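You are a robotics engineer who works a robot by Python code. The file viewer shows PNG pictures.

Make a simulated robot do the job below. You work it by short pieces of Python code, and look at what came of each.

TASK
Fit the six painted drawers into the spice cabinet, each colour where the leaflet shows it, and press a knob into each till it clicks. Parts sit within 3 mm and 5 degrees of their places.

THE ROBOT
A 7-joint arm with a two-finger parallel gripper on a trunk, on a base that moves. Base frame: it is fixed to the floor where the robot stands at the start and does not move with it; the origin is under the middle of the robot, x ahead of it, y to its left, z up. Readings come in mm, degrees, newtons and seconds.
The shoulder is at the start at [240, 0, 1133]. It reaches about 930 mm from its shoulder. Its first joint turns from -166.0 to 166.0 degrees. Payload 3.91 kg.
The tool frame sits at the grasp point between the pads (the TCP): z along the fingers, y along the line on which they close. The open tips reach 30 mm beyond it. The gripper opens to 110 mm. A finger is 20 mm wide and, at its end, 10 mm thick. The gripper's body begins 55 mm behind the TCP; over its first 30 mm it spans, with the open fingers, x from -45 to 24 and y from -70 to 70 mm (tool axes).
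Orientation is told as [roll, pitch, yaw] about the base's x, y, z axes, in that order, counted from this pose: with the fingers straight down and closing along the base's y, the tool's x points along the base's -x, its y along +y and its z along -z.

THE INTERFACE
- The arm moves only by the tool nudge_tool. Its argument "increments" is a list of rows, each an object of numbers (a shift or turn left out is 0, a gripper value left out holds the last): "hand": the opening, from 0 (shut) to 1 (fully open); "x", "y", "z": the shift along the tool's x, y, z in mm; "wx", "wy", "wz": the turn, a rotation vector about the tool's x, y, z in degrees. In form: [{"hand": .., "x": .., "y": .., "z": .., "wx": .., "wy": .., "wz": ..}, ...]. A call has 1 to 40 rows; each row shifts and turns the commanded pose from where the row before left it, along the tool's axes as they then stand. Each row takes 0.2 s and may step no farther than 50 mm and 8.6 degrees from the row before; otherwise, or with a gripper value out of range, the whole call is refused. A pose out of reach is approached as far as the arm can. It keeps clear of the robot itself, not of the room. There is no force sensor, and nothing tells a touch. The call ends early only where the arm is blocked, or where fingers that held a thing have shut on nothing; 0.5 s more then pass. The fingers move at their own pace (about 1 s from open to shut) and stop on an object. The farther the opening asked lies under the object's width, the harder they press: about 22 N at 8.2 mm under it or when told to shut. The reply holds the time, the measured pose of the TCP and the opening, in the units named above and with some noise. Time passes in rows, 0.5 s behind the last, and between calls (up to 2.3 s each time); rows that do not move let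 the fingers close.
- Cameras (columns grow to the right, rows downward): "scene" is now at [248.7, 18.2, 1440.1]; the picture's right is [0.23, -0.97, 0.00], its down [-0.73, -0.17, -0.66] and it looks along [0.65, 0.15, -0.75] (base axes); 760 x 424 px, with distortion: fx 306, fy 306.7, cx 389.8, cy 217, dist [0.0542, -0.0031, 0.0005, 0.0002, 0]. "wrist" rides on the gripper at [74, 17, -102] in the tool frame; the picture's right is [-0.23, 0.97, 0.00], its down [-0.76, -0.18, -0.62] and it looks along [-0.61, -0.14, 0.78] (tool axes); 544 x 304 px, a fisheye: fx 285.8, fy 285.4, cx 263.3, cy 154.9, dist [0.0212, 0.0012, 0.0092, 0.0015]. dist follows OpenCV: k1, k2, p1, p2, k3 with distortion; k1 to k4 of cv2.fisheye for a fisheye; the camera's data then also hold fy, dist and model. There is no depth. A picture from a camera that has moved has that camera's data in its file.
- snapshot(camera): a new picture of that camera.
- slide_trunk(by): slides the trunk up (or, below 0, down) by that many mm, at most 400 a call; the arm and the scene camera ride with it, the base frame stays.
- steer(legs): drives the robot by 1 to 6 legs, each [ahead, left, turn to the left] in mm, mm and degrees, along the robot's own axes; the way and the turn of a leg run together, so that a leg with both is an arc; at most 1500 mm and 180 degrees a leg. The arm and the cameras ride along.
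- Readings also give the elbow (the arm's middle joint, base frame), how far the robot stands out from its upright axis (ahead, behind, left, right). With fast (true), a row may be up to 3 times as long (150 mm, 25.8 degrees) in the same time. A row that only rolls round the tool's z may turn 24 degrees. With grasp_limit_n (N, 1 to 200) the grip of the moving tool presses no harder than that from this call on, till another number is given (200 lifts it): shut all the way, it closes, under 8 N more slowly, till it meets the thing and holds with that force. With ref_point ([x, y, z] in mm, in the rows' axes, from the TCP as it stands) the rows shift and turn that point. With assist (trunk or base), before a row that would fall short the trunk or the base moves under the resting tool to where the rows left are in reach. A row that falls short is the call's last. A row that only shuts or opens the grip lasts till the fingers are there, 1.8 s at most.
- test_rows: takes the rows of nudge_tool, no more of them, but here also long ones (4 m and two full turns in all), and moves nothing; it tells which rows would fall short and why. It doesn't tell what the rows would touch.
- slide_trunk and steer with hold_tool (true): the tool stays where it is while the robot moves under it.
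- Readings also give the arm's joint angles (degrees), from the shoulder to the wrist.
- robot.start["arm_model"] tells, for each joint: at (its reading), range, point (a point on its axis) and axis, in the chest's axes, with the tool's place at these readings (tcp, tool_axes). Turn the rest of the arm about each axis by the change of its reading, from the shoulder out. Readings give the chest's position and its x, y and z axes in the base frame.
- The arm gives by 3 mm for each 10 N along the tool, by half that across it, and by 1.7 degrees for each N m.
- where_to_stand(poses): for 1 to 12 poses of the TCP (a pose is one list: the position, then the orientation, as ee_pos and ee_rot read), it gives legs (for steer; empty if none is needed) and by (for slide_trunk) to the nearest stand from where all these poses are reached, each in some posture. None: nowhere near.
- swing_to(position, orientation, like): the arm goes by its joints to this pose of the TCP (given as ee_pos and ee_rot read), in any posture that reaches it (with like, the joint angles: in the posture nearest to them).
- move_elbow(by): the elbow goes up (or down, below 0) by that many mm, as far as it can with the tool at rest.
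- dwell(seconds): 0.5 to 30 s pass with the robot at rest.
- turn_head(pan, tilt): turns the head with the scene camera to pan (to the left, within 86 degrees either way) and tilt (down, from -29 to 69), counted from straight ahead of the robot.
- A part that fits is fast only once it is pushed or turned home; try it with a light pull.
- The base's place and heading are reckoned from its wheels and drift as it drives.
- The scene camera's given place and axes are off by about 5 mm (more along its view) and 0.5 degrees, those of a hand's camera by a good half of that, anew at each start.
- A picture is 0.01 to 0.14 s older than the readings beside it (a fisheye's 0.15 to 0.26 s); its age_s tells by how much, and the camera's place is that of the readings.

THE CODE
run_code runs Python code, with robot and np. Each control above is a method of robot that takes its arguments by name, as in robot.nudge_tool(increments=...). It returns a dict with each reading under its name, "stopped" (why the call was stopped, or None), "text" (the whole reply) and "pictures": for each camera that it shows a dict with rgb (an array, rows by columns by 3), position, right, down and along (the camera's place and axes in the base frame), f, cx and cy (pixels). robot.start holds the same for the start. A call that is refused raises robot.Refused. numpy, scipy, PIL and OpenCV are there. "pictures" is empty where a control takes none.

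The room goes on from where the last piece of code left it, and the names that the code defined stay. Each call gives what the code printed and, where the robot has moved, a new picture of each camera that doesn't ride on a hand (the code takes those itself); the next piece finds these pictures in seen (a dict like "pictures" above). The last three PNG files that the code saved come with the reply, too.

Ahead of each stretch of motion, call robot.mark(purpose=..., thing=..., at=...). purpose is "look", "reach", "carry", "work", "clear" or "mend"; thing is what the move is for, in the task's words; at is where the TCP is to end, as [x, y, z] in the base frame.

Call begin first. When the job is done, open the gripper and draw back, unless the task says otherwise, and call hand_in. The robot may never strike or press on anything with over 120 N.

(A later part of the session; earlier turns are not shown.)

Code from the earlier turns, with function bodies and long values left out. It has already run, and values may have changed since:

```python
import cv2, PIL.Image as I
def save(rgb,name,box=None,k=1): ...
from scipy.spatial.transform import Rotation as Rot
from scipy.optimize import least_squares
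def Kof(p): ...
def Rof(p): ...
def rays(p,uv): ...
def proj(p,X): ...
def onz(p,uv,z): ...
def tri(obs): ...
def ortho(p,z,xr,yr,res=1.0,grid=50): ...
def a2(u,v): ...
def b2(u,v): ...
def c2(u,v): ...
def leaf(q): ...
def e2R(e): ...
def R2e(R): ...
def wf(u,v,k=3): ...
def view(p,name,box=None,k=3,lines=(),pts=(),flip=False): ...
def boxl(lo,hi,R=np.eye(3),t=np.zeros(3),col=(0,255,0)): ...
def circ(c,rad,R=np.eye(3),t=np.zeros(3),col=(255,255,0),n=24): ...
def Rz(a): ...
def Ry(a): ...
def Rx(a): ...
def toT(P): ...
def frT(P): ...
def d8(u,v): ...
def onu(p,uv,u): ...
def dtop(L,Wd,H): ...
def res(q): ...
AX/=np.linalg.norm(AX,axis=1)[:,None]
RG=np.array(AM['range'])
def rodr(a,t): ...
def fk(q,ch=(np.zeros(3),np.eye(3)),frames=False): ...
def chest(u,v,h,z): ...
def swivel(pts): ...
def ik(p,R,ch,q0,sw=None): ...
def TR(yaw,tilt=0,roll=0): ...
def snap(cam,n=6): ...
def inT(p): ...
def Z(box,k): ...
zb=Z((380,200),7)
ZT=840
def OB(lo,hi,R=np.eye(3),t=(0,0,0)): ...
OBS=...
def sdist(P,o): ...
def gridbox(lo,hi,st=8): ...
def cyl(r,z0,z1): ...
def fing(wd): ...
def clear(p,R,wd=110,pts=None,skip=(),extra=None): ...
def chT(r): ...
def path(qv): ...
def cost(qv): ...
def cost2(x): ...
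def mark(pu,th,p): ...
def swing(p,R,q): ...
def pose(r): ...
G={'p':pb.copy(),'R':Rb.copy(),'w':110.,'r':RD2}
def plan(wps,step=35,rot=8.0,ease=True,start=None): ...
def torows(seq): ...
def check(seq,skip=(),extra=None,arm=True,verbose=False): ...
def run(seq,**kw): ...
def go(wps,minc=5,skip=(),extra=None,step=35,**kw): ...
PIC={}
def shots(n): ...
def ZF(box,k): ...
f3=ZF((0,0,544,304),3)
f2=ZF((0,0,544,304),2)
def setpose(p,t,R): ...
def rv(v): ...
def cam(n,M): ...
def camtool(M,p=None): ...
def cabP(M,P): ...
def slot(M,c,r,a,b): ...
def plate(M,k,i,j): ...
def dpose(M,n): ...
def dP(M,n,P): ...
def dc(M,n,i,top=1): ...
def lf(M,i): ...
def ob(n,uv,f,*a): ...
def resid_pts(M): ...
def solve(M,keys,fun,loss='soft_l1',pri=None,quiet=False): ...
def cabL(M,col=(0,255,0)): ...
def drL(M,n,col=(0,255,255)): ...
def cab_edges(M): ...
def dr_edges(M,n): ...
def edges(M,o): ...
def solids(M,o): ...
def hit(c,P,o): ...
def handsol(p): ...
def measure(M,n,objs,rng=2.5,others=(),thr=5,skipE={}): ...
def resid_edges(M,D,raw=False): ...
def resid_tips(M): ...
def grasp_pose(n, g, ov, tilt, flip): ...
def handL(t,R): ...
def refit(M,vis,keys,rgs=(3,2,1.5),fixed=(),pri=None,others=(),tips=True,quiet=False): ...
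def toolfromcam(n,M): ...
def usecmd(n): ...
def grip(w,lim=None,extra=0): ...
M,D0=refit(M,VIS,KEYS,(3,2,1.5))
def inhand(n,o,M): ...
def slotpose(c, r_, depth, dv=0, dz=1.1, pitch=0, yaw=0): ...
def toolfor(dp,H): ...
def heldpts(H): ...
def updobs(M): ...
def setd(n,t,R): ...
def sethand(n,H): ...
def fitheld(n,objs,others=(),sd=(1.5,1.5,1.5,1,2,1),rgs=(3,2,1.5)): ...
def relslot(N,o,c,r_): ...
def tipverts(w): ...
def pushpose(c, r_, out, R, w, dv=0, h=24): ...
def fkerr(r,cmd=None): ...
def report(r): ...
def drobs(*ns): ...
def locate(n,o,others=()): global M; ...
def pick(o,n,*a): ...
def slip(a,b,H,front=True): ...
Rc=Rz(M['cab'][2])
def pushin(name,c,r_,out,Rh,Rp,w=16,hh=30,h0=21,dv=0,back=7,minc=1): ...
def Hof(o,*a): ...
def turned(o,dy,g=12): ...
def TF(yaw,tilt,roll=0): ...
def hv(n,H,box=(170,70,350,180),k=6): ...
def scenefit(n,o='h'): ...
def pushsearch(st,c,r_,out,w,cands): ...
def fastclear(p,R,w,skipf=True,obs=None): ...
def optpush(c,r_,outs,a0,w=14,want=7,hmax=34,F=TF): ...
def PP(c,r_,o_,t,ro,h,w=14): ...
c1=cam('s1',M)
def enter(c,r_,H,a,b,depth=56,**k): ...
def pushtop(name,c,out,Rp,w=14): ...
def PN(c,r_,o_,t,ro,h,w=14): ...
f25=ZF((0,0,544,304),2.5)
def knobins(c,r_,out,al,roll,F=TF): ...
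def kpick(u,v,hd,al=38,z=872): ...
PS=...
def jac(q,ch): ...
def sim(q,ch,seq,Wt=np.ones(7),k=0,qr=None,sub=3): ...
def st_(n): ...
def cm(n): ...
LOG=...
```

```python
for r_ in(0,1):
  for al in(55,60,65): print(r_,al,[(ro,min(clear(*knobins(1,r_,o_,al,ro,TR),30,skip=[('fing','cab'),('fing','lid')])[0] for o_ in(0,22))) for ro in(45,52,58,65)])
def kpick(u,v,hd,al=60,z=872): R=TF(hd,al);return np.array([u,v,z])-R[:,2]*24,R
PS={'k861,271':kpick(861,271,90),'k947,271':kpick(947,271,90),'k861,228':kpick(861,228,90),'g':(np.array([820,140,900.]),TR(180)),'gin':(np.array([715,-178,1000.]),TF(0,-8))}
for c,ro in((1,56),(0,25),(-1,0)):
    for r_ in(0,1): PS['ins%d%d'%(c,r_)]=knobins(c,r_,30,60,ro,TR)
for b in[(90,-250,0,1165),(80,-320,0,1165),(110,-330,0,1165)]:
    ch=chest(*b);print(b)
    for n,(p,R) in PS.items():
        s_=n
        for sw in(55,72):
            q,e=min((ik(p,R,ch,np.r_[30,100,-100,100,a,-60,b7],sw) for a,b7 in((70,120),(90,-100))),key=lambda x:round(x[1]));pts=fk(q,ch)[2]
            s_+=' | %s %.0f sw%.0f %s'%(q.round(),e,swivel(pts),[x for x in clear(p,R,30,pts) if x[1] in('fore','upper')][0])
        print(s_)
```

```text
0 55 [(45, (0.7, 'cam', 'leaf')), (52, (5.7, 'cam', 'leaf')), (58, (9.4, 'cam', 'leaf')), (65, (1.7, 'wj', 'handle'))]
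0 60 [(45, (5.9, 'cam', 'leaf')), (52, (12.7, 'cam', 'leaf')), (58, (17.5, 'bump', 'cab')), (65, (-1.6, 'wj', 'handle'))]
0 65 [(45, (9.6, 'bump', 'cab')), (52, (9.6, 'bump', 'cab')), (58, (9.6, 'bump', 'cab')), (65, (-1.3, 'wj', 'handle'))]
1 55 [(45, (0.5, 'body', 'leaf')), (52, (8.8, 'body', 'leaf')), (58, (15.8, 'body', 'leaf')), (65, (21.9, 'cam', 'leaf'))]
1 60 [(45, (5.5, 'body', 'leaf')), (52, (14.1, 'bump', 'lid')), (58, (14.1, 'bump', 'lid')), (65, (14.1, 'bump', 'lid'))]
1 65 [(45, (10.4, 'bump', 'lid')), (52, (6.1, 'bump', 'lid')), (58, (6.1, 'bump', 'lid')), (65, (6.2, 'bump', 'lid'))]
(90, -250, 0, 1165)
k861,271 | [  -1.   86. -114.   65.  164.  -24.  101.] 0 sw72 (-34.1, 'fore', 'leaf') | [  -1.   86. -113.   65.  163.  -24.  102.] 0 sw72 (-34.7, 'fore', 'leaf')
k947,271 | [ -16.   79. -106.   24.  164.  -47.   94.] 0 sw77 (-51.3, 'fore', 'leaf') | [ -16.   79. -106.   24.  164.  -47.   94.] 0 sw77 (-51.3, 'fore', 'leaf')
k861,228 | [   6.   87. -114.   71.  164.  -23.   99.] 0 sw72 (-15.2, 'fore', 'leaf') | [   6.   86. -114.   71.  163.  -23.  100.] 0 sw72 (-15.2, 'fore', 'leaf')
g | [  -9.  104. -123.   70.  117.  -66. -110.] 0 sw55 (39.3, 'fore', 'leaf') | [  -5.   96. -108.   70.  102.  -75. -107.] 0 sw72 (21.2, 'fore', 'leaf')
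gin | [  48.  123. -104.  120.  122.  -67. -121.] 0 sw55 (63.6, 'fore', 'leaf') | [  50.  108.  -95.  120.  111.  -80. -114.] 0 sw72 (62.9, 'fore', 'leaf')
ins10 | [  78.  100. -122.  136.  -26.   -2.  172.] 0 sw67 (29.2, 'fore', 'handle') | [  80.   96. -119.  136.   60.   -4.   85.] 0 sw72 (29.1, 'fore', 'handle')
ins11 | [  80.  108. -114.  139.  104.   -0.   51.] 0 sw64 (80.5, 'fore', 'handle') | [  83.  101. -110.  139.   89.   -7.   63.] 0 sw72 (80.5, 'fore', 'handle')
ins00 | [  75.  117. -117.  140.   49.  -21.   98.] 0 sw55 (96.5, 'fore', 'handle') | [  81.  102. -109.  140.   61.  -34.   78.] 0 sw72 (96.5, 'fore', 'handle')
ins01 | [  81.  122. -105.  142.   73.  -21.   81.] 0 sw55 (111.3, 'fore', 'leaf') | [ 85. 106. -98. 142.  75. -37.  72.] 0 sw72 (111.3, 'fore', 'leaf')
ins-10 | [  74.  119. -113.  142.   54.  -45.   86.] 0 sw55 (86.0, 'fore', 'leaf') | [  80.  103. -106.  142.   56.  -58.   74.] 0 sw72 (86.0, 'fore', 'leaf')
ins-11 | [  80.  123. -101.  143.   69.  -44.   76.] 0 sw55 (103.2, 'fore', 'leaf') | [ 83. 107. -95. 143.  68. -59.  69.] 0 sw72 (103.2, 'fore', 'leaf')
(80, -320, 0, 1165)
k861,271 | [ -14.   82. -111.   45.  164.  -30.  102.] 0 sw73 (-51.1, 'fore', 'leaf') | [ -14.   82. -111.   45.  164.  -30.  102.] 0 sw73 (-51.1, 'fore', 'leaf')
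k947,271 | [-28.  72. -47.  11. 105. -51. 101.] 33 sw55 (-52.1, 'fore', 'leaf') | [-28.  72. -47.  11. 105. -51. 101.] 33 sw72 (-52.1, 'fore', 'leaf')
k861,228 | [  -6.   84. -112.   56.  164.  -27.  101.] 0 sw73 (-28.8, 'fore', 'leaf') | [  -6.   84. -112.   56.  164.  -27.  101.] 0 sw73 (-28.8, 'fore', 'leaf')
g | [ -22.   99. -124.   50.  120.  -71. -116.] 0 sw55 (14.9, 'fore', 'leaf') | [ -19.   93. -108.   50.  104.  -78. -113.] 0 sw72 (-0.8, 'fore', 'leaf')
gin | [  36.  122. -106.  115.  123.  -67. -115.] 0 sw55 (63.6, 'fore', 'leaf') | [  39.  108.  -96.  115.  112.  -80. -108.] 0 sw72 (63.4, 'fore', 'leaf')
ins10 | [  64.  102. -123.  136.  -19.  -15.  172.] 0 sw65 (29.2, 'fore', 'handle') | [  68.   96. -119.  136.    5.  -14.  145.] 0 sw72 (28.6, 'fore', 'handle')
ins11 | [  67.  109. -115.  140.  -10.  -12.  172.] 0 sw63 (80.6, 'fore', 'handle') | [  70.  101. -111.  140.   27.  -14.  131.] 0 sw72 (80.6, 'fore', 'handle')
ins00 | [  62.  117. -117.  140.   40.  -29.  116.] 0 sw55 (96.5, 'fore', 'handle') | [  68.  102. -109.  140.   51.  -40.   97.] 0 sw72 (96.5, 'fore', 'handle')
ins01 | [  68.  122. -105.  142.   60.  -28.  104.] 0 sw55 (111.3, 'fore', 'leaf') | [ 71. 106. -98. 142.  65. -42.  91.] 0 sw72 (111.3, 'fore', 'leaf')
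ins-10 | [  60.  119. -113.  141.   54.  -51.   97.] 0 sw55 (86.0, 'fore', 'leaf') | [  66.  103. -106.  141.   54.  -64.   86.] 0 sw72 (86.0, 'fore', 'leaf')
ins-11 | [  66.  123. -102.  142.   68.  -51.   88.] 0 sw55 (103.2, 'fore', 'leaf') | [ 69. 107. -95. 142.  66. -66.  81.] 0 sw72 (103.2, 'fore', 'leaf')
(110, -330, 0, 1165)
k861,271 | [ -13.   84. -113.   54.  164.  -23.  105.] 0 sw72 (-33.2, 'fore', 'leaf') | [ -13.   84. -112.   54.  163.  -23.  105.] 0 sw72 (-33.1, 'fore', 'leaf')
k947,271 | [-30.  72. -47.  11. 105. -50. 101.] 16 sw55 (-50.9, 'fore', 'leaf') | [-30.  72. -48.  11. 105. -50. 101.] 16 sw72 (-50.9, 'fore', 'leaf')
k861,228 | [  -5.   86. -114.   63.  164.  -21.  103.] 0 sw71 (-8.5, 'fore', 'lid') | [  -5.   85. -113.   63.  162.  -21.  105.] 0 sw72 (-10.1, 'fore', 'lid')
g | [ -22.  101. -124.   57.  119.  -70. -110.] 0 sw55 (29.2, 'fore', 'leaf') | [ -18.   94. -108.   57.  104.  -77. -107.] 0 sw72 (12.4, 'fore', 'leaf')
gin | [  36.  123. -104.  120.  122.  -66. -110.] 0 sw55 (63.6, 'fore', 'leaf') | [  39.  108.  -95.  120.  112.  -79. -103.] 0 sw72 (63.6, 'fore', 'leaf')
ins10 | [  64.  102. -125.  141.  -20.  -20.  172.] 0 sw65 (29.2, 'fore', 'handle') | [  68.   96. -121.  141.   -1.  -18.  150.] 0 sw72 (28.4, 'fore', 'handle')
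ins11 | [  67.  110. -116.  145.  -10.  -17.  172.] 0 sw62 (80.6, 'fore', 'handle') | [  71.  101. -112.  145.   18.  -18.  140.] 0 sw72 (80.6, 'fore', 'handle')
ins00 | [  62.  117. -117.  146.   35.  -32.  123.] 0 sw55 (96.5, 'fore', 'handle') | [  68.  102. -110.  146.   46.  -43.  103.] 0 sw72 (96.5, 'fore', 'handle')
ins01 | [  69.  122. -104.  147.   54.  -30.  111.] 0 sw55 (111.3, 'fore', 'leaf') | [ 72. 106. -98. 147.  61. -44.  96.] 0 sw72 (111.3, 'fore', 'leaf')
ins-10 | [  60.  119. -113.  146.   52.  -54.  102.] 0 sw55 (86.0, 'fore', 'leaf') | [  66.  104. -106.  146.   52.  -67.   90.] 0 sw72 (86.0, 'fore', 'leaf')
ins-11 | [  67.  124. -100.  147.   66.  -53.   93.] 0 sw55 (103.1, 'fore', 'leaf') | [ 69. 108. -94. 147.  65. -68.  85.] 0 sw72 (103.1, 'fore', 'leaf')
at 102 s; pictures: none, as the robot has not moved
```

```python
OBS['tray']=OB((815,-85,ZT),(975,112,875))
def sim(q,ch,seq,sub=3):
    q=np.array(q,float);out=[]
    for p1,R1,_ in seq:
        for it in range(sub):
            p,R,pts,J=jac(q,ch);e=np.r_[(p1-p)/1000,Rot.from_matrix(R1@R.T).as_rotvec()]*(.5 if it==0 else 1)
            Jp=J.T@np.linalg.inv(J@J.T+1e-6*np.eye(6));mg=.1*(RG[:,1]-RG[:,0]);pull=np.clip(q,RG[:,0]+mg,RG[:,1]-mg)-q
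            q=q+np.degrees(Jp@e)+((np.eye(7)-Jp@J)@pull*.35 if it<2 else 0)
        out.append(q.copy())
    return out
def simrep(q,ch,st,wp,name):
    seq=plan(wp,start=st);Q=np.array(sim(q,ch,seq));best={}
    for (p,R,w_),qq in zip(seq,Q):
        for d,k,n in clear(p,R,w_,fk(qq,ch)[2],skip=[('fing','cab')])[:5]: best[(k,n)]=min(best.get((k,n),1e9),d)
    print(' ',name,len(seq),Q[-1].round(),'sw %.0f q4max %.0f q5 %.0f..%.0f q6max %.0f q7min %.0f'%(swivel(fk(Q[-1],ch)[2]),Q[:,3].max(),Q[:,4].min(),Q[:,4].max(),Q[:,5].max(),Q[:,6].min()),sorted((v,*k) for k,v in best.items())[:2]);return Q[-1],seq[-1]
def kpick(u,v,hd=90,al=38,z=872): R=TR(hd,al);return np.array([u,v,z])-R[:,2]*24,R
ROLL={1:75,0:25,-1:0}
def trip(pk,ins,c):
    return [(pk[0]+[0,0,45],pk[1]),((835,-10,1040),TR(115,25)),((790,-170,1070),TF(-35,22,10)),((735,-290,1050),TF(-10,35,25 if c>=0 else 5))]+([((715,-250,ins[0][2]+25),TF(0,48,55))] if c==1 else [])+[ins]
for b in[(95,-140,0,1165),(115,-120,0,1165),(80,-200,0,1165)]:
    print(b);ch=chest(*b);q,_=ik(np.array([760,-178,1000.]),TF(0,12),ch,np.r_[50,100,-95,120,100,-80,-110],80);st=(np.array([770,-178,1060.]),TF(0,12),40)
    for (c,r_),kn in zip([(-1,0),(0,0),(1,0),(-1,1),(0,1),(1,1)],[(861,228),(904,228),(947,228),(861,271),(904,271),(947,271)]):
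        pk=kpick(*kn);wp=trip(pk,knobins(c,r_,25,38,ROLL[c]),c)
        q,st=simrep(q,ch,st,(back if (c,r_)!=(-1,0) else wp[1:2])+[wp[0],pk],'pick');q,st=simrep(q,ch,st,wp,'ins');back=wp[1:-1][::-1]
```

```text
(95, -140, 0, 1165)
  pick 19 [  18.   87. -103.   84.  110.  -43.  -35.] sw 82 q4max 121 q5 98..122 q6max -43 q7min -122 [(-20.6, 'fore', 'leaf'), (-14.6, 'upper', 'leaf')]
  ins 23 [ 110.   81. -109.  141.   33.  -44. -131.] sw 93 q4max 143 q5 33..122 q6max -44 q7min -131 [(-10.0, 'fore', 'leaf'), (-4.7, 'upper', 'leaf')]
  pick 24 [ 15.  81. -95.  72. 107. -51. -42.] sw 91 q4max 143 q5 39..117 q6max -48 q7min -129 [(-50.2, 'upper', 'leaf'), (-43.7, 'fore', 'leaf')]
  ins 24 [ 115.   66. -108.  141.   51.  -43. -138.] sw 109 q4max 141 q5 51..117 q6max -43 q7min -138 [(-43.4, 'upper', 'leaf'), (-37.7, 'fore', 'leaf')]
  pick 24 [  9.  80. -92.  59. 111. -56. -51.] sw 94 q4max 141 q5 59..117 q6max -46 q7min -136 [(-56.7, 'upper', 'leaf'), (-48.7, 'fore', 'leaf')]
  ins 27 [ 129.   46. -118.  132.   96.  -36. -156.] sw 128 q4max 135 q5 86..117 q6max -36 q7min -156 [(-51.3, 'upper', 'leaf'), (-43.3, 'fore', 'leaf')]
  pick 28 [ 13.  79. -94.  79.  99. -50. -31.] sw 94 q4max 135 q5 85..114 q6max -39 q7min -156 [(-57.3, 'upper', 'leaf'), (-49.3, 'fore', 'leaf')]
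  ins 24 [ 111.   82.  -98.  144.   45.  -50. -136.] sw 96 q4max 144 q5 45..115 q6max -50 q7min -136 [(-55.8, 'upper', 'leaf'), (-47.8, 'fore', 'leaf')]
  pick 24 [  9.  78. -91.  67. 103. -53. -40.] sw 96 q4max 144 q5 51..114 q6max -53 q7min -133 [(-57.0, 'upper', 'leaf'), (-49.0, 'fore', 'leaf')]
  ins 24 [ 113.   67.  -97.  144.   59.  -50. -136.] sw 111 q4max 144 q5 59..114 q6max -50 q7min -136 [(-57.0, 'upper', 'leaf'), (-49.0, 'fore', 'leaf')]
  pick 24 [  3.  78. -88.  52. 108. -57. -50.] sw 97 q4max 142 q5 66..114 q6max -53 q7min -135 [(-56.3, 'upper', 'leaf'), (-48.3, 'fore', 'leaf')]
  ins 28 [ 126.   46. -109.  137.   90.  -40. -143.] sw 130 q4max 137 q5 85..114 q6max -40 q7min -144 [(-56.3, 'upper', 'leaf'), (-48.3, 'fore', 'leaf')]
(115, -120, 0, 1165)
  pick 19 [  22.   89. -105.   90.  109.  -40.  -33.] sw 80 q4max 124 q5 99..123 q6max -40 q7min -123 [(-5.4, 'upper', 'leaf'), (-4.4, 'fore', 'leaf')]
  ins 23 [ 117.   79. -109.  142.   38.  -42. -139.] sw 94 q4max 144 q5 38..123 q6max -42 q7min -139 [(4.3, 'upper', 'leaf'), (4.9, 'fore', 'leaf')]
  pick 24 [ 20.  82. -97.  80. 106. -49. -39.] sw 90 q4max 144 q5 44..118 q6max -46 q7min -137 [(-41.7, 'upper', 'leaf'), (-27.7, 'fore', 'leaf')]
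  ins 24 [ 121.   67. -108.  142.   58.  -42. -145.] sw 108 q4max 142 q5 58..118 q6max -42 q7min -145 [(-33.8, 'upper', 'leaf'), (-21.9, 'fore', 'leaf')]
  pick 24 [ 15.  81. -96.  68. 112. -53. -48.] sw 90 q4max 141 q5 64..119 q6max -43 q7min -143 [(-49.8, 'upper', 'leaf'), (-31.1, 'fore', 'leaf')]
  ins 27 [ 136.   44. -119.  132.   99.  -43. -161.] sw 130 q4max 136 q5 88..119 q6max -43 q7min -161 [(-40.5, 'upper', 'leaf'), (-25.1, 'fore', 'leaf')]
  pick 28 [ 18.  78. -94.  86.  95. -50. -27.] sw 95 q4max 135 q5 86..114 q6max -45 q7min -160 [(-56.5, 'upper', 'leaf'), (-35.3, 'fore', 'leaf')]
  ins 24 [ 117.   79.  -97.  144.   50.  -50. -145.] sw 99 q4max 144 q5 50..114 q6max -50 q7min -145 [(-56.5, 'upper', 'leaf'), (-35.3, 'fore', 'leaf')]
  pick 24 [ 14.  79. -94.  75. 102. -51. -36.] sw 94 q4max 144 q5 55..115 q6max -51 q7min -140 [(-54.8, 'upper', 'leaf'), (-32.2, 'fore', 'leaf')]
  ins 24 [ 119.   66.  -97.  145.   65.  -50. -143.] sw 112 q4max 145 q5 65..115 q6max -50 q7min -143 [(-51.0, 'upper', 'leaf'), (-31.0, 'fore', 'leaf')]
  pick 24 [  9.  80. -92.  62. 108. -54. -46.] sw 94 q4max 143 q5 72..116 q6max -53 q7min -141 [(-55.6, 'upper', 'leaf'), (-29.2, 'fore', 'leaf')]
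  ins 28 [ 132.   45. -110.  138.   96.  -44. -149.] sw 131 q4max 138 q5 87..117 q6max -44 q7min -150 [(-48.8, 'upper', 'leaf'), (-26.6, 'fore', 'leaf')]
(80, -200, 0, 1165)
  pick 19 [  8.  84. -99.  72. 108. -46. -35.] sw 86 q4max 118 q5 97..119 q6max -46 q7min -115 [(-37.2, 'fore', 'leaf'), (-25.0, 'upper', 'leaf')]
  ins 23 [  98.   84. -112.  144.   22.  -52. -113.] sw 89 q4max 145 q5 22..119 q6max -47 q7min -113 [(-26.3, 'fore', 'leaf'), (-17.0, 'upper', 'leaf')]
  pick 24 [  4.  79. -91.  59. 106. -54. -44.] sw 95 q4max 145 q5 30..114 q6max -54 q7min -112 [(-54.5, 'upper', 'leaf'), (-51.1, 'fore', 'leaf')]
  ins 24 [ 104.   67. -110.  144.   35.  -47. -118.] sw 108 q4max 144 q5 35..115 q6max -47 q7min -118 [(-50.3, 'upper', 'leaf'), (-49.9, 'fore', 'leaf')]
  pick 24 [ -4.  79. -87.  41. 111. -59. -55.] sw 97 q4max 144 q5 44..114 q6max -48 q7min -118 [(-53.4, 'fore', 'leaf'), (-50.4, 'upper', 'leaf')]
  ins 27 [ 116.   52. -122.  135.   78.  -21. -138.] sw 122 q4max 140 q5 72..114 q6max -21 q7min -138 [(-49.4, 'fore', 'leaf'), (-47.7, 'upper', 'leaf')]
  pick 28 [  2.  79. -92.  66. 101. -50. -34.] sw 94 q4max 140 q5 72..114 q6max -23 q7min -137 [(-54.2, 'upper', 'leaf'), (-53.1, 'fore', 'leaf')]
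  ins 24 [  99.   88. -101.  147.   35.  -55. -116.] sw 89 q4max 147 q5 35..114 q6max -52 q7min -116 [(-50.8, 'upper', 'leaf'), (-49.9, 'fore', 'leaf')]
  pick 24 [ -4.  79. -89.  51. 106. -54. -45.] sw 96 q4max 147 q5 43..113 q6max -54 q7min -115 [(-52.7, 'fore', 'leaf'), (-51.3, 'upper', 'leaf')]
  ins 24 [ 101.   72.  -99.  147.   44.  -51. -115.] sw 105 q4max 147 q5 44..113 q6max -51 q7min -117 [(-49.5, 'fore', 'leaf'), (-48.4, 'upper', 'leaf')]
  pick 24 [-15.  79. -84.  26. 113. -60. -60.] sw 98 q4max 146 q5 54..114 q6max -52 q7min -116 [(-49.2, 'fore', 'leaf'), (-33.9, 'upper', 'leaf')]
  ins 28 [ 115.   50. -113.  140.   71.  -29. -124.] sw 125 q4max 141 q5 71..114 q6max -29 q7min -127 [(-47.0, 'fore', 'leaf'), (-33.5, 'upper', 'leaf')]
at 102 s; pictures: none, as the robot has not moved
```

```python
def trip(pk,ins,c):
    return [(pk[0]+[0,0,70],pk[1]),((845,60,1030),TR(100,32)),((800,-150,1065),TF(-45,25,10)),((742,-280,1045),TF(-12,35,25 if c>=0 else 5))]+([((722,-245,ins[0][2]+25),TF(0,48,55))] if c==1 else [])+[ins]
for b in[(95,-120,0,1165),(85,-80,0,1165),(110,-60,0,1165)]:
    print(b);ch=chest(*b)
    for (c,r_),kn in zip([(-1,0),(0,0),(1,0),(-1,1),(0,1),(1,1)],[(861,228),(904,228),(947,228),(861,271),(904,271),(947,271)]):
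        pk=kpick(*kn);wp=trip(pk,knobins(c,r_,22,38,ROLL[c]),c);q,_=ik(*pk,ch,np.r_[0,100,-120,70,130,-30,-30],55)
        q,st=simrep(q,ch,(*pk,20),wp,'ins');q,st=simrep(q,ch,st,wp[1:-1][::-1]+[(pk[0]+[0,-30,130],pk[1])],'   back')
```

```text
(95, -120, 0, 1165)
  ins 24 [ 111.   83. -109.  139.   35.  -41. -132.] sw 90 q4max 141 q5 35..141 q6max -31 q7min -132 [(13.6, 'fing', 'lid'), (15.9, 'bump', 'leaf')]
     back 20 [ 27.  88. -86.  91. 106. -60. -30.] sw 94 q4max 141 q5 42..112 q6max -44 q7min -130 [(10.0, 'fore', 'leaf'), (13.7, 'fing', 'lid')]
  ins 24 [ 114.   71. -108.  139.   55.  -37. -137.] sw 102 q4max 139 q5 55..144 q6max -37 q7min -137 [(12.4, 'fing', 'lid'), (20.5, 'bump', 'leaf')]
     back 21 [ 23.  89. -86.  80. 110. -62. -37.] sw 94 q4max 139 q5 61..113 q6max -40 q7min -136 [(9.2, 'upper', 'leaf'), (10.5, 'fore', 'leaf')]
  ins 28 [ 128.   47. -116.  130.  100.  -38. -159.] sw 127 q4max 133 q5 86..146 q6max -37 q7min -159 [(12.5, 'fing', 'lid'), (16.0, 'fore', 'handle')]
     back 25 [ 17.  85. -80.  68. 107. -69. -44.] sw 101 q4max 133 q5 82..108 q6max -40 q7min -159 [(-23.2, 'upper', 'leaf'), (-15.2, 'fore', 'leaf')]
  ins 24 [ 111.   89. -100.  142.   46.  -42. -133.] sw 88 q4max 142 q5 46..140 q6max -31 q7min -133 [(12.8, 'fing', 'lid'), (14.3, 'bump', 'leaf')]
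     back 21 [ 21.  89. -86.  87. 105. -59. -28.] sw 94 q4max 141 q5 51..112 q6max -46 q7min -130 [(2.4, 'upper', 'leaf'), (7.3, 'fore', 'leaf')]
  ins 24 [ 112.   76.  -98.  142.   62.  -41. -134.] sw 100 q4max 142 q5 62..144 q6max -38 q7min -134 [(12.1, 'fing', 'lid'), (21.1, 'bump', 'leaf')]
     back 21 [ 17.  89. -87.  76. 110. -61. -36.] sw 93 q4max 140 q5 69..113 q6max -43 q7min -133 [(0.1, 'upper', 'leaf'), (8.1, 'fore', 'leaf')]
  ins 29 [ 123.   51. -108.  135.   98.  -36. -148.] sw 123 q4max 135 q5 86..146 q6max -36 q7min -148 [(11.9, 'fing', 'lid'), (13.0, 'bump', 'leaf')]
     back 26 [ 12.  88. -83.  63. 110. -66. -43.] sw 97 q4max 135 q5 84..112 q6max -38 q7min -147 [(-8.6, 'upper', 'leaf'), (-0.6, 'fore', 'leaf')]
(85, -80, 0, 1165)
  ins 24 [ 112.   83. -107.  133.   44.  -36. -141.] sw 89 q4max 135 q5 44..142 q6max -33 q7min -141 [(13.6, 'fing', 'lid'), (15.9, 'bump', 'leaf')]
     back 20 [ 31.  90. -87.  91. 110. -60. -35.] sw 92 q4max 135 q5 49..115 q6max -39 q7min -138 [(11.8, 'fore', 'leaf'), (13.7, 'fing', 'lid')]
  ins 24 [ 114.   73. -105.  133.   66.  -35. -147.] sw 100 q4max 133 q5 66..145 q6max -35 q7min -147 [(12.4, 'fing', 'lid'), (20.5, 'bump', 'leaf')]
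     back 21 [ 27.  91. -88.  80. 115. -62. -42.] sw 91 q4max 133 q5 71..117 q6max -36 q7min -145 [(12.3, 'fing', 'lid'), (14.2, 'upper', 'leaf')]
  ins 28 [ 128.   42. -108.  124.  103.  -47. -162.] sw 132 q4max 127 q5 88..147 q6max -45 q7min -163 [(12.5, 'fing', 'lid'), (16.0, 'fore', 'handle')]
     back 25 [ 20.  83. -76.  68. 104. -73. -46.] sw 106 q4max 127 q5 81..107 q6max -50 q7min -162 [(-33.4, 'upper', 'leaf'), (-26.9, 'fore', 'leaf')]
  ins 24 [ 112.   89.  -99.  136.   54.  -38. -142.] sw 88 q4max 136 q5 54..141 q6max -33 q7min -142 [(12.8, 'fing', 'lid'), (14.3, 'bump', 'leaf')]
     back 21 [ 26.  90. -88.  88. 109. -59. -32.] sw 92 q4max 136 q5 58..115 q6max -41 q7min -139 [(8.3, 'upper', 'leaf'), (12.7, 'fing', 'lid')]
  ins 24 [ 113.   77.  -97.  136.   72.  -39. -145.] sw 100 q4max 136 q5 72..145 q6max -39 q7min -145 [(12.1, 'fing', 'lid'), (21.1, 'bump', 'leaf')]
     back 21 [ 21.  91. -88.  77. 113. -61. -40.] sw 91 q4max 134 q5 78..116 q6max -41 q7min -143 [(7.2, 'upper', 'leaf'), (12.0, 'fing', 'lid')]
  ins 29 [ 123.   47. -101.  129.  102.  -44. -152.] sw 128 q4max 129 q5 87..147 q6max -44 q7min -155 [(11.9, 'fing', 'lid'), (13.0, 'bump', 'leaf')]
     back 26 [ 15.  85. -79.  64. 107. -70. -45.] sw 102 q4max 129 q5 82..109 q6max -47 q7min -153 [(-22.6, 'upper', 'leaf'), (-14.6, 'fore', 'leaf')]
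(110, -60, 0, 1165)
  ins 24 [ 117.   85. -108.  134.   49.  -33. -148.] sw 88 q4max 136 q5 49..140 q6max -30 q7min -148 [(13.6, 'fing', 'lid'), (15.9, 'bump', 'leaf')]
     back 20 [ 36.  91. -89.  98. 111. -58. -34.] sw 90 q4max 136 q5 53..117 q6max -35 q7min -143 [(13.7, 'fing', 'lid'), (16.8, 'bump', 'leaf')]
  ins 24 [ 121.   72. -105.  134.   73.  -36. -157.] sw 102 q4max 134 q5 73..144 q6max -36 q7min -157 [(12.4, 'fing', 'lid'), (20.5, 'bump', 'leaf')]
     back 21 [ 32.  91. -89.  88. 115. -60. -40.] sw 90 q4max 133 q5 78..118 q6max -37 q7min -154 [(12.3, 'fing', 'lid'), (19.9, 'upper', 'leaf')]
  ins 28 [ 135.   39. -108.  125.  104.  -54. -164.] sw 135 q4max 128 q5 88..146 q6max -42 q7min -166 [(12.5, 'fing', 'lid'), (16.0, 'fore', 'handle')]
     back 25 [ 26.  81. -76.  77. 103. -73. -43.] sw 106 q4max 128 q5 80..107 q6max -57 q7min -164 [(-44.9, 'upper', 'leaf'), (-36.9, 'fore', 'leaf')]
  ins 24 [ 118.   89.  -99.  136.   59.  -36. -150.] sw 87 q4max 136 q5 59..139 q6max -29 q7min -150 [(12.8, 'fing', 'lid'), (14.3, 'bump', 'leaf')]
     back 21 [ 30.  92. -89.  96. 110. -57. -30.] sw 89 q4max 136 q5 62..116 q6max -38 q7min -144 [(12.7, 'fing', 'lid'), (14.9, 'bump', 'leaf')]
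  ins 24 [ 120.   74.  -96.  136.   79.  -42. -154.] sw 103 q4max 136 q5 79..143 q6max -35 q7min -154 [(12.1, 'fing', 'lid'), (21.1, 'bump', 'leaf')]
     back 21 [ 27.  91. -89.  85. 113. -59. -37.] sw 90 q4max 135 q5 83..117 q6max -44 q7min -151 [(10.8, 'upper', 'leaf'), (12.0, 'fing', 'lid')]
  ins 29 [ 130.   43. -100.  130.  104.  -52. -155.] sw 132 q4max 130 q5 88..146 q6max -42 q7min -159 [(11.9, 'fing', 'lid'), (13.0, 'bump', 'leaf')]
     back 26 [ 21.  82. -77.  74. 103. -71. -41.] sw 105 q4max 129 q5 81..107 q6max -55 q7min -156 [(-38.3, 'upper', 'leaf'), (-30.3, 'fore', 'leaf')]
at 102 s; pictures: none, as the robot has not moved
```

```python
mark('reach','green drawer',(815,135,900))
go([(G['p']+[-12,0,12],Rc@TR(0,10,2),14,20),((760,-250,1085),TR(50,0),76)],skip=[('fing','cab')],minc=2);shots('32');usecmd('w32')
r=robot.slide_trunk(by=31);G['p']=G['p']+[0,0,31];report(r);shots('33')
pts=fk(np.array(r['joint angles']),chT(r))[2]
mn=min(clear(G['p']+d,G['R'],76,pts+d)[0] for d in np.linspace(0,1,12)[:,None]*[55,310,0]);print(mn)
if mn[0]>25:
    r=robot.steer(legs=[[56,310,0]]);G['p'],G['R']=pose(r);report(r);print(r['text']);shots('34')
    view(cam('w34',M),'a.png',k=3,flip=True)
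```

```text
9 rows; clearance [((2.7, 3), ('fing', 'lid')), ((23.6, 3), ('body', 'leaf')), ((26.6, 0), ('cam', 'leaf')), ((41.1, 0), ('wr', 'leaf')), ((42.6, 8), ('fing', 'leaf'))] q [ 32. 114. -88.  96. 114. -89.  15.]
stopped None | p [ 761.6 -250.  1085. ] err [1.6 0.  0. ] [ 0.28  0.02 -0.1 ] fk [ 0.89  0.51 -0.21] [ 0.24  0.05 -0.06] w 75.8 q [ 32. 108. -83.  96. 109. -95.  17.] elbow [ 589. -569. 1248.] cz 1132.8
stopped None | p [ 761.  -251.3 1115.5] err [ 1.  -1.3 -0.5] [0.21 0.09 0.1 ] fk [ 1.25 -1.23 -0.89] [0.19 0.06 0.03] w 75.8 q [ 32. 108. -83.  96. 109. -94.  16.] elbow [ 586. -566. 1277.] cz 1163.1
(31.8, 'fing', 'leaf')
stopped None | p [ 814.2   60.4 1116.5] err [0. 0. 0.] [0. 0. 0.] fk [-0.39 -1.72 -0.07] [-0.05 -0.14 -0.05] w 75.8 q [ 32. 108. -83.  96. 109. -94.  16.] elbow [ 643. -254. 1279.] cz 1162.9
time_s: 108.1
ee_pos: [800.5, 160.6, 1116.5]
ee_rot: [0.2, -0.1, 57.3]
grip_width: 75.8
joint angles: [31.6, 108.5, -83.1, 96.0, 109.2, -94.4, 16.4]
elbow: [669.0, -172.8, 1279.0]
trunk travel left (down, up): [-678.0, 5.0]
robot x, y, heading: [103.6, -94.4, 7.4]
stands out: [781.0, 340.0, 340.0, 340.0]
chest position: [243.8, -80.9, 1162.9]
chest axes: [[0.9918, 0.1278, -0.0002], [-0.1278, 0.9918, -0.0006], [0.0001, 0.0006, 1.0]]
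head pan, tilt: [3.1, 47.9]
at 108 s; pictures: scene, a.png
```

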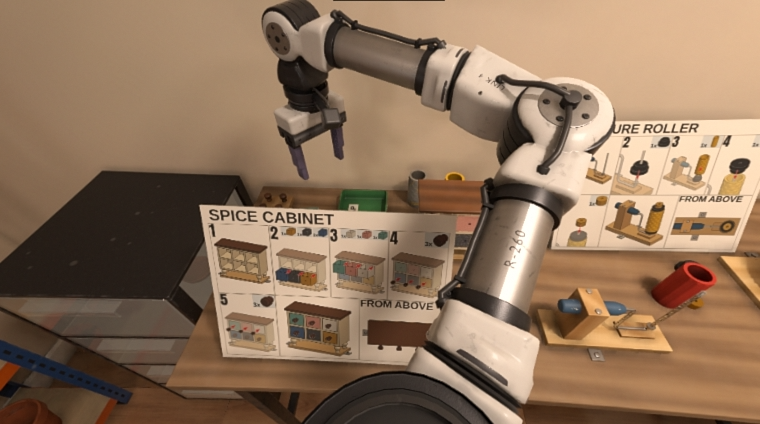

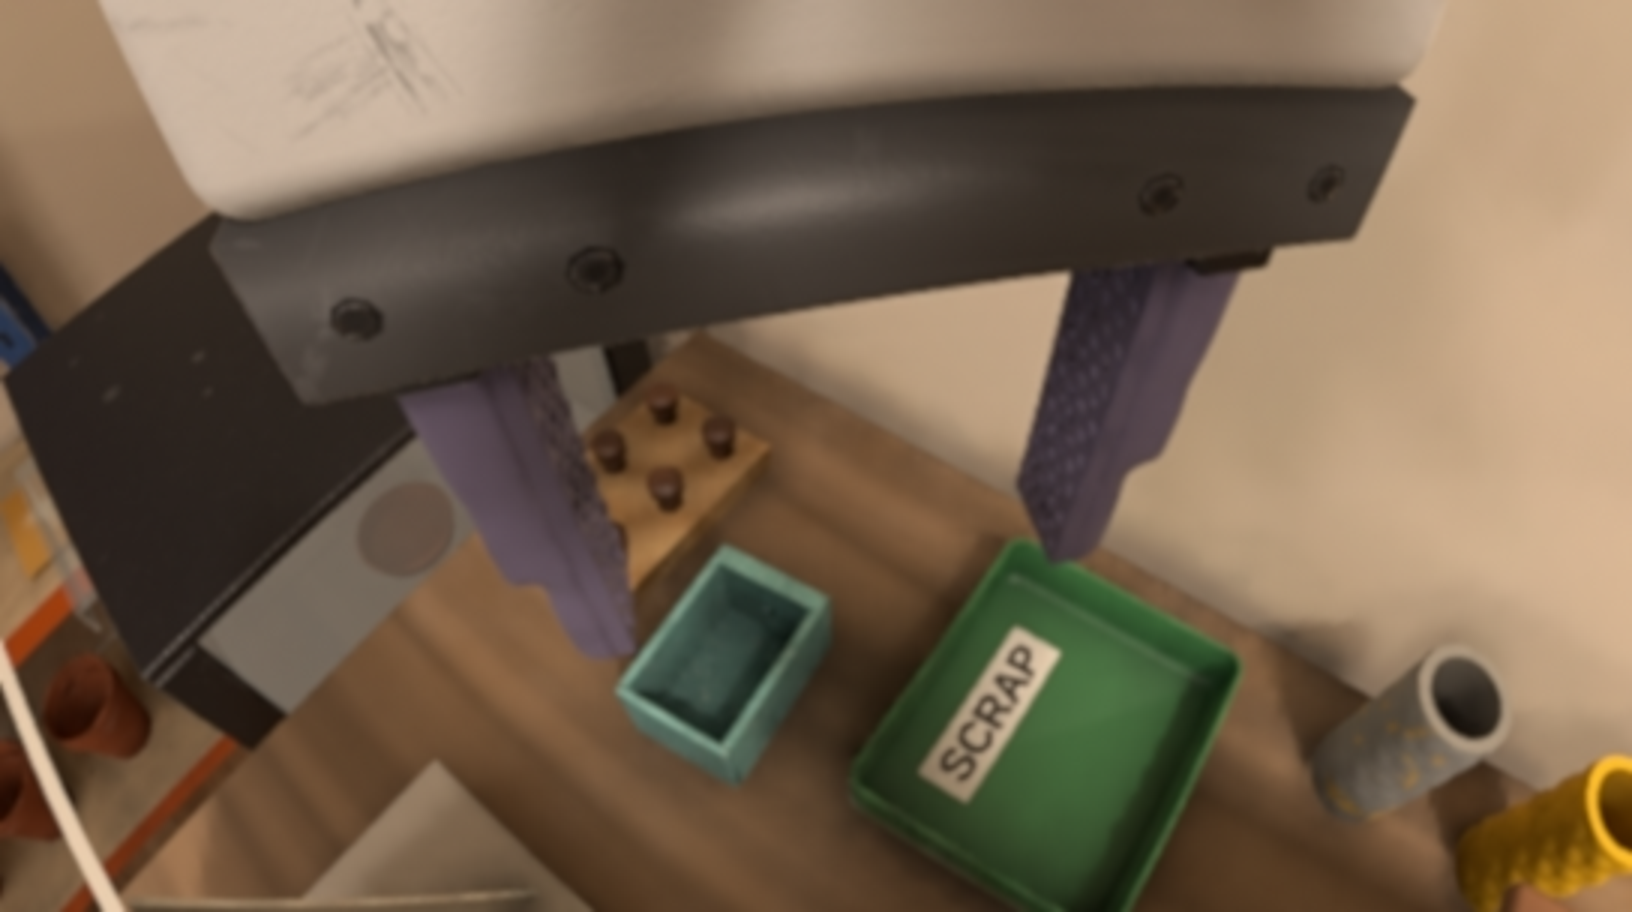

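```python
def patch(p,c,a,b,hw=30,res=1.):
    g=np.arange(-hw,hw+.1,res);X,Y=np.meshgrid(g,g);uv=proj(p,c+X.ravel()[:,None]*a+Y.ravel()[:,None]*b)
    im=cv2.remap(np.log(p['rgb'].mean(2)+10).astype('f'),uv[:,0].reshape(X.shape).astype('f'),uv[:,1].reshape(X.shape).astype('f'),cv2.INTER_CUBIC);im=cv2.GaussianBlur(im,(0,0),1.2);return im-cv2.GaussianBlur(im,(0,0),8)
def match(pa,pb,c,a,b,hw=22,sr=14):
    A=patch(pa,c,a,b,hw);B=patch(pb,c,a,b,hw+sr);m=cv2.matchTemplate(B,A,cv2.TM_CCOEFF_NORMED);j,i=np.unravel_index(m.argmax(),m.shape)
    if min(i,j)==0 or max(i,j)==2*sr: return None
    dx=i-sr+.5*(m[j,i-1]-m[j,i+1])/(m[j,i-1]-2*m[j,i]+m[j,i+1]);dy=j-sr+.5*(m[j-1,i]-m[j+1,i])/(m[j-1,i]-2*m[j,i]+m[j+1,i]);return c,proj(pb,c+dx*a+dy*b)[0],m.max(),(round(dx,1),round(dy,1))
c34=cam('s34',M);ex,ey=np.eye(3)[:2];a_=(lf(M,1)-lf(M,0))/423;b_=(lf(M,3)-lf(M,0))/M['leaf'][3]
ms=[match(c1,c34,lf(M,0)+a_*x+b_*y,a_,b_) for x in(70,180,290,380) for y in(50,150,250)]
ms+=[match(c1,c34,onz(c1,[uv],z)[0],ex,ey,13) for uv,z in((zb(365,763),842),(zb(66,695),849),(zb(828,720),849),(zb(241,326),964),(zb(240,443),964),((573,223),847))]
b2_=Ry(-60.1)@ex
ms+=[match(c1,c34,np.array([826,-462-x,844])+b2_*y,ey,b2_) for x in(100,200,300) for y in(60,170)]
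ms=[m for m in ms if m and m[2]>.75];print([m[3] for m in ms])
def mv(x,P): return (np.array(P)-[700,-200,0])@Rz(x[2]).T+[700+x[0],-200+x[1],0]
o=least_squares(lambda x:(proj(c34,mv(x,[m[0] for m in ms]))-[m[1] for m in ms]).ravel(),[0,0,0],loss='soft_l1',f_scale=.3);print(o.x,o.fun.reshape(-1,2).round(1).tolist());SH=o.x
P=onz(cam('w34',M),[f3(830,598),f3(726,544),f3(617,688),f3(727,753)],887);print(P)
d=P[2:].mean(0)-P[:2].mean(0);M['green']=np.r_[P[:2].mean(0)[:2],np.degrees(np.arctan2(d[1],d[0]))];M['green']=locate('34','green')
print(onz(cam('w34',M),[f3(663,402),f3(719,432),f3(609,446),f3(665,483)],875),onz(cam('w34',M),[f3(770,445),f3(633,583)],851),onz(cam('w34',M),[f3(1015,537),f3(1243,660),f3(848,775)],872),onz(cam('w34',M),[f3(702,333)],839))
```

```text
[(np.float64(-4.4), np.float64(-0.5)), (np.float64(-4.8), np.float64(-0.3)), (np.float64(-5.4), np.float64(-1.1)), (np.float64(-5.4), np.float64(-0.6)), (np.float64(-6.1), np.float64(-1.1)), (np.float64(-5.5), np.float64(-0.8)), (np.float64(-6.5), np.float64(-1.2)), (np.float64(-12.5), np.float64(-2.0)), (np.float64(0.8), np.float64(-4.1)), (np.float64(-0.4), np.float64(-5.1)), (np.float64(1.0), np.float64(-5.8)), (np.float64(1.7), np.float64(-3.5)), (np.float64(2.3), np.float64(-3.8)), (np.float64(0.4), np.float64(0.6)), (np.float64(0.8), np.float64(1.2)), (np.float64(3.2), np.float64(1.7)), (np.float64(3.0), np.float64(1.4)), (np.float64(5.5), np.float64(1.6)), (np.float64(5.7), np.float64(1.8))]
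[ 0.29 -4.4   0.29] [[0.4, -0.1], [0.0, -0.1], [-0.2, -0.1], [-0.4, 0.0], [-0.7, 0.2], [-0.6, 0.2], [-1.2, 0.3], [-4.8, -0.4], [0.3, -0.5], [-0.3, -0.9], [-1.0, -0.8], [0.9, 0.2], [-0.4, -0.4], [1.4, -0.4], [1.5, -0.0], [2.4, -0.0], [2.3, -0.1], [3.4, -0.2], [3.5, 0.0]]
[[891.38 123.45 887.  ]
 [884.75 178.33 887.  ]
 [801.68 167.83 887.  ]
 [809.43 112.88 887.  ]]
green [ 887.65  151.52 -172.47] [-0.42  0.63  0.25] 87 0.2898335641847756
[[936.25 271.94 875.  ]
 [939.05 233.02 875.  ]
 [896.69 273.7  875.  ]
 [897.72 232.81 875.  ]] [[962.26 219.46 851.  ]
 [853.   218.22 851.  ]] [[977.51  76.55 872.  ]
 [982.62 -48.91 872.  ]
 [835.26  71.64 872.  ]] [[1013.34  320.62  839.  ]]
at 108 s; pictures: none, as the robot has not moved
```

```python
M_old={k:v.copy() for k,v in M.items()}
INS={'yellow':(-1,0),'grey':(0,0),'blue':(1,0),'white':(-1,1),'pink':(0,1)}
def shiftall(x):
    global Rc
    for k in('cab','leaf'): M[k]=M[k].copy();M[k][:2]=mv(x,[*M[k][:2],0])[:2];M[k][2]+=x[2]
    for k in('post','handle','rod','red','strut','leaf2'): o=OBS[k];OBS[k]=(o[0],o[1],Rz(x[2])@o[2],mv(x,o[3]))
    updobs(M);Rc=Rz(M['cab'][2])
    for k,v in INS.items(): setd(k,*slotpose(*v,85,dz=0))
shiftall([.3,-4.5,.15]);OBS['tray']=OB((832,-58,ZT),(985,78,875))
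c=cam('w34',M);print(tri([(c,f3(1463,697)),(c34,(417,174))]),tri([(c,f3(1622,800)),(c34,(455,177))]),onz(c,[f3(528,897)],842))
OBS['strut2']=OB((-40,-4,0),(0,4,200),Ry(-16.5),(715,148,842));OBS['tubes']=OB((935,-225,ZT),(995,-80,950))
for g,ov,tl in[(16,20,-10),(16,30,-10),(16,38,-8),(20,30,-8),(20,38,-6),(16,38,-10)]:
    H=Hof('green',g,ov,tl,True);a=clear(*toolfor(slotpose(1,1,-6,pitch=1.5),H),56)[:2]
    dm=max(d for d in range(20,60) if clear(*toolfor(slotpose(1,1,d,dz=1.5,pitch=-1.5),H),56)[0][0]>3);print(g,ov,tl,a,dm)
pg,Rg=grasp_pose('green',16,34,-10,True)
simrep(G['r']['joint angles'],chT(G['r']),(G['p'],G['R'],76),[(pg+[0,0,50],Rg),(pg,Rg)],'green');
```

```text
(array([ 980.56, -134.69,  936.42]), [array([-1.2,  0.7]), array([-0.3,  0.5])]) (array([ 985.92, -236.97,  926.69]), [array([-1.2,  0.8]), array([-0.3,  0.7])]) [[707.59 150.08 842.  ]]
16 20 -10 [(-1.0, 'bump', 'leaf'), (15.6, 'wr', 'leaf')] 46
16 30 -10 [(-0.6, 'bump', 'leaf'), (13.6, 'wr', 'leaf')] 43
16 38 -8 [(-0.3, 'bump', 'leaf'), (6.6, 'wr', 'leaf')] 44
20 30 -8 [(-0.5, 'bump', 'leaf'), (13.1, 'wr', 'leaf')] 41
20 38 -6 [(-0.1, 'bump', 'leaf'), (5.4, 'wr', 'leaf')] 42
16 38 -10 [(3.2, 'bump', 'leaf'), (11.1, 'wr', 'leaf')] 42
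  green 9 [  16.   93. -105.   88.   84.  -71.   67.] sw 77 q4max 95 q5 84..108 q6max -71 q7min 20 [(10.0, 'fore', 'leaf'), (11.3, 'fing', 'table')]
at 108 s; pictures: none, as the robot has not moved
```

```python
OBS['tubes']=OB((955,-262,ZT),(1010,-110,940))
for g,ov,tl in[(24,34,-10),(16,30,-14),(14,20,-16),(12,20,-19),(12,16,-22),(18,24,-14)]:
    H=Hof('green',g,ov,tl,True);a=clear(*toolfor(slotpose(1,1,-7,pitch=2),H),56)[:2]
    dm=max(d for d in range(20,60) if clear(*toolfor(slotpose(1,1,d,dz=1.5,pitch=-1.5),H),56)[0][0]>3);print(g,ov,tl,a,dm)
for tl in(-14,-19):
    pg,Rg=grasp_pose('green',14,20,tl,True)
    for sw in(55,65):
        q,e=ik(pg,Rg,chT(G['r']),np.r_[16,93,-105,88,84,-71,67],sw);print(q,fk(q,chT(G['r']))[2][3],clear(pg,Rg,76,fk(q,chT(G['r']))[2])[:3])
```

```text
24 34 -10 [(8.2, 'bump', 'leaf'), (20.6, 'wr', 'leaf')] 35
16 30 -14 [(6.9, 'bump', 'leaf'), (22.8, 'wr', 'leaf')] 40
14 20 -16 [(6.8, 'bump', 'leaf'), (26.8, 'wr', 'leaf')] 42
12 20 -19 [(10.9, 'bump', 'leaf'), (31.2, 'wr', 'leaf')] 43
12 16 -22 [(14.5, 'bump', 'leaf'), (35.8, 'body', 'leaf')] 41
18 24 -14 [(7.8, 'bump', 'leaf'), (25.3, 'wr', 'leaf')] 40
[  11.31  108.84 -120.69   91.92   95.4   -54.82   70.82] [ 677.81 -146.65 1262.05] [(21.5, 'fing', 'tray'), (24.6, 'fing', 'table'), (43.9, 'fore', 'leaf')]
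[  14.66  102.45 -112.85   91.92   88.33  -61.97   71.09] [ 683.33 -166.67 1227.07] [(21.5, 'fing', 'tray'), (24.6, 'fing', 'table'), (34.8, 'fore', 'leaf')]
[  12.3   109.25 -120.65   96.12   86.98  -53.14   78.26] [ 676.42 -152.46 1264.53] [(20.3, 'fing', 'tray'), (23.8, 'fing', 'table'), (32.4, 'fore', 'leaf')]
[  15.78  102.63 -113.03   96.12   80.82  -60.5    77.32] [ 681.96 -173.52 1228.13] [(20.3, 'fing', 'tray'), (23.8, 'fing', 'table'), (25.2, 'fore', 'leaf')]
at 108 s; pictures: none, as the robot has not moved
```

```python
def check(seq,skip=(),extra=None,arm=True,verbose=False):
    r=G['r'];ch=chT(r);Q=sim(r['joint angles'],ch,seq);best={}
    for i,((p,R,w_),q) in enumerate(zip(seq,Q)):
        for d,k,n in clear(p,R,max(w_,G.get('held',0)),fk(q,ch)[2],skip,extra)[:6]:
            if d<best.get((k,n),(1e9,))[0]: best[(k,n)]=(d,i)
    print(len(seq),'rows; clearance',[(*v,*k) for v,k in sorted((v,k) for k,v in best.items())[:5]],'q',Q[-1].round(),'sw %.0f'%swivel(fk(Q[-1],ch)[2]))
    return min(v[0] for v in best.values())
GG=(13,18,-17,True);pg,Rg=grasp_pose('green',*GG)
mark('reach','green drawer',pg)
go([(pg+[0,0,70],Rg,76)],minc=20);shots('35');usecmd('w35')
r=robot.move_elbow(by=50);report(r);print(swivel(fk(np.array(r['joint angles']),chT(r))[2]));shots('36');usecmd('w36')
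g_=locate('36','green');view(cam('w36',M),'a.png',k=3,lines=drL({**M,'green':g_},'green'),flip=True);check(plan([(pg,Rg)]))
```

```text
7 rows; clearance [(38.0, 4, 'cam', 'leaf'), (53.6, 6, 'fore', 'leaf'), (58.0, 6, 'upper', 'leaf'), (65.3, 6, 'fing', 'tray'), (78.9, 5, 'cam', 'strut2')] q [ 19. 100. -99.  95.  83. -74.  71.] sw 76
stopped None | p [868.5 145.9 965.7] err [ 2.4 -2.8 -2. ] [-0.01  0.1  -0.33] fk [ 0.4  -2.33  0.69] [ 0.08  0.06 -0.35] w 75.8 q [  20.  101. -100.   96.   84.  -73.   71.] elbow [ 677. -196. 1226.] cz 1164.3
stopped None | p [866.2 145.6 966.6] err [ 0.2 -3.  -1.1] [-0.01  0.1  -0.23] fk [-0.06 -2.7   1.05] [ 0.11  0.09 -0.19] w 75.8 q [  18.  109. -108.   96.   91.  -65.   72.] elbow [ 672. -179. 1272.] cz 1164.6
64.13137668067657
green [ 889.32  149.93 -172.23] [ 1.67 -1.59  0.24] 66 0.1588013772619107
3 rows; clearance [(22.2, 2, 'fing', 'tray'), (26.1, 2, 'fing', 'table'), (31.0, 2, 'fore', 'leaf'), (59.6, 2, 'cam', 'strut2'), (64.4, 2, 'upper', 'leaf')] q [  15.  103. -113.   94.   84.  -61.   75.] sw 65
at 111 s; pictures: scene, a.png
```

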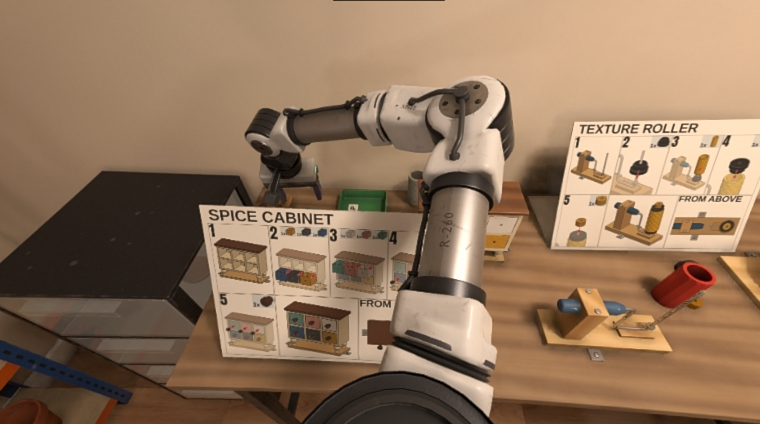

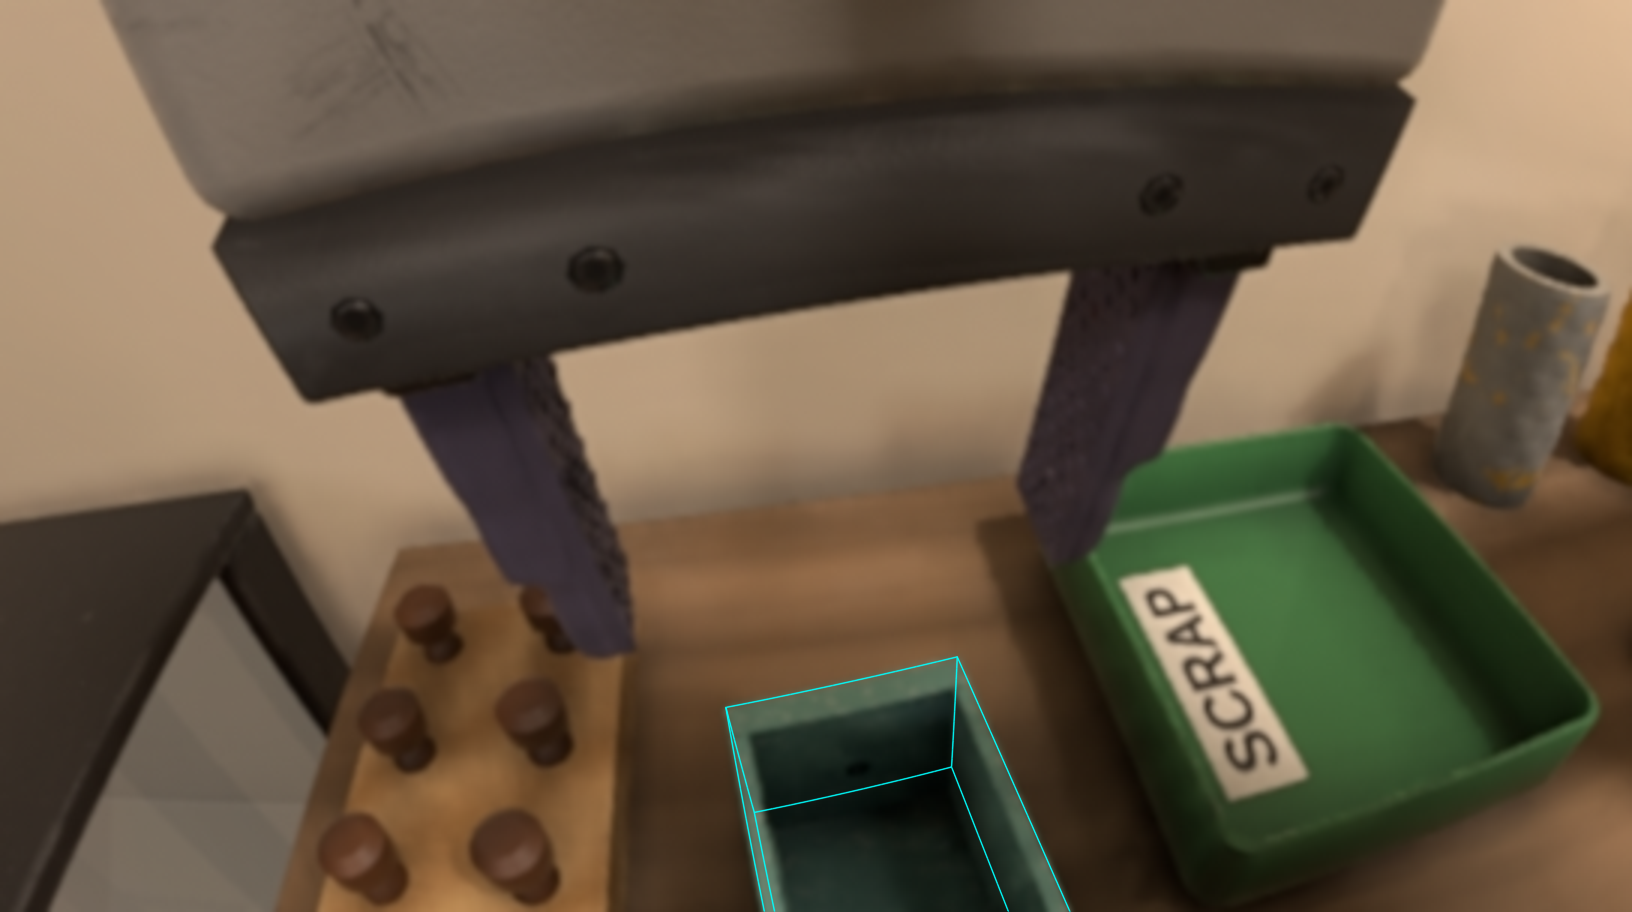

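```python
def resync(dp,dr=(0,0,0)): G['p']=G['p']+dp;G['R']=rv(np.array(dr,float))@G['R']
resync(np.array([.3,-2.4,.3]),[.05,.1,-.2]);PIC['w36']['cmd']=(G['p'].copy(),G['R'].copy());usecmd('w36');M['green']=locate('36','green')
H=pick('green','37',*GG);pg=G['p'];Hn=Hof('green',*GG)
view(cam('w37',M),'a.png',k=3,lines=drL(M,'green'),flip=True)
p1,R1=toolfor(slotpose(1,1,-7,pitch=2),H);print(p1)
wp=[(pg+[0,0,45],None),((850,110,1000),TF(230,-17)),((810,20,1022),TF(305,-18)),((745,-70,p1[2]+10),R1)]
check(plan(wp),[('held','table')],heldpts(H));check(plan(wp+[(p1+[0,75,10],R1),(p1+[0,30,6],R1),(p1,R1)]),[('held','table')],heldpts(H))
```

```text
green [ 889.15  151.93 -172.37] [1.5 0.4 0.1] 53 0.2795190698991183
4 rows; clearance [(22.4, 3, 'fing', 'tray'), (26.1, 3, 'fing', 'table'), (31.2, 3, 'fore', 'leaf'), (61.0, 3, 'cam', 'strut2'), (63.1, 3, 'upper', 'leaf')] q [  15.  102. -113.   94.   84.  -61.   74.] sw 65
stopped None | p [867.8 148.8 896.5] err [ 0.3 -0.3 -1.2] [0.09 0.01 0.2 ] fk [-0.21  0.15  1.1 ] [0.15 0.08 0.2 ] w 75.8 q [  15.  103. -113.   94.   85.  -60.   74.] elbow [ 682. -170. 1230.] cz 1164.1
stopped None | p [867.9 148.9 896.3] err [ 0.3 -0.2 -1.4] [0.09 0.01 0.2 ] fk [-0.28  0.23  1.14] [0.15 0.07 0.2 ] w 56.0 q [  15.  103. -113.   94.   85.  -60.   74.] elbow [ 686. -169. 1233.] cz 1164.1
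green [ 888.6   151.95 -171.16] [-0.54  0.03  1.21] 79 0.37945157406658947
in hand [-3.12  0.06 62.2 ] [-3.59  0.   62.72] [ 0.05 -0.    1.11]
[ 711.24 -183.26 1010.86]
24 rows; clearance [(29.7, 23, 'fing', 'lid'), (35.2, 0, 'fing', 'tray'), (36.1, 23, 'bump', 'leaf'), (36.5, 0, 'held', 'tray'), (37.9, 23, 'fing', 'cab')] q [  50.   98.  -89.  107.  115.  -99. -121.] sw 84
28 rows; clearance [(1.5, 25, 'held', 'lid'), (3.8, 25, 'held', 'cab'), (5.3, 25, 'bump', 'leaf'), (5.4, 25, 'held', 'strut'), (19.0, 25, 'fing', 'strut')] q [  67.  102.  -92.  114.  114.  -97. -134.] sw 79
at 113 s; pictures: scene, a.png
```

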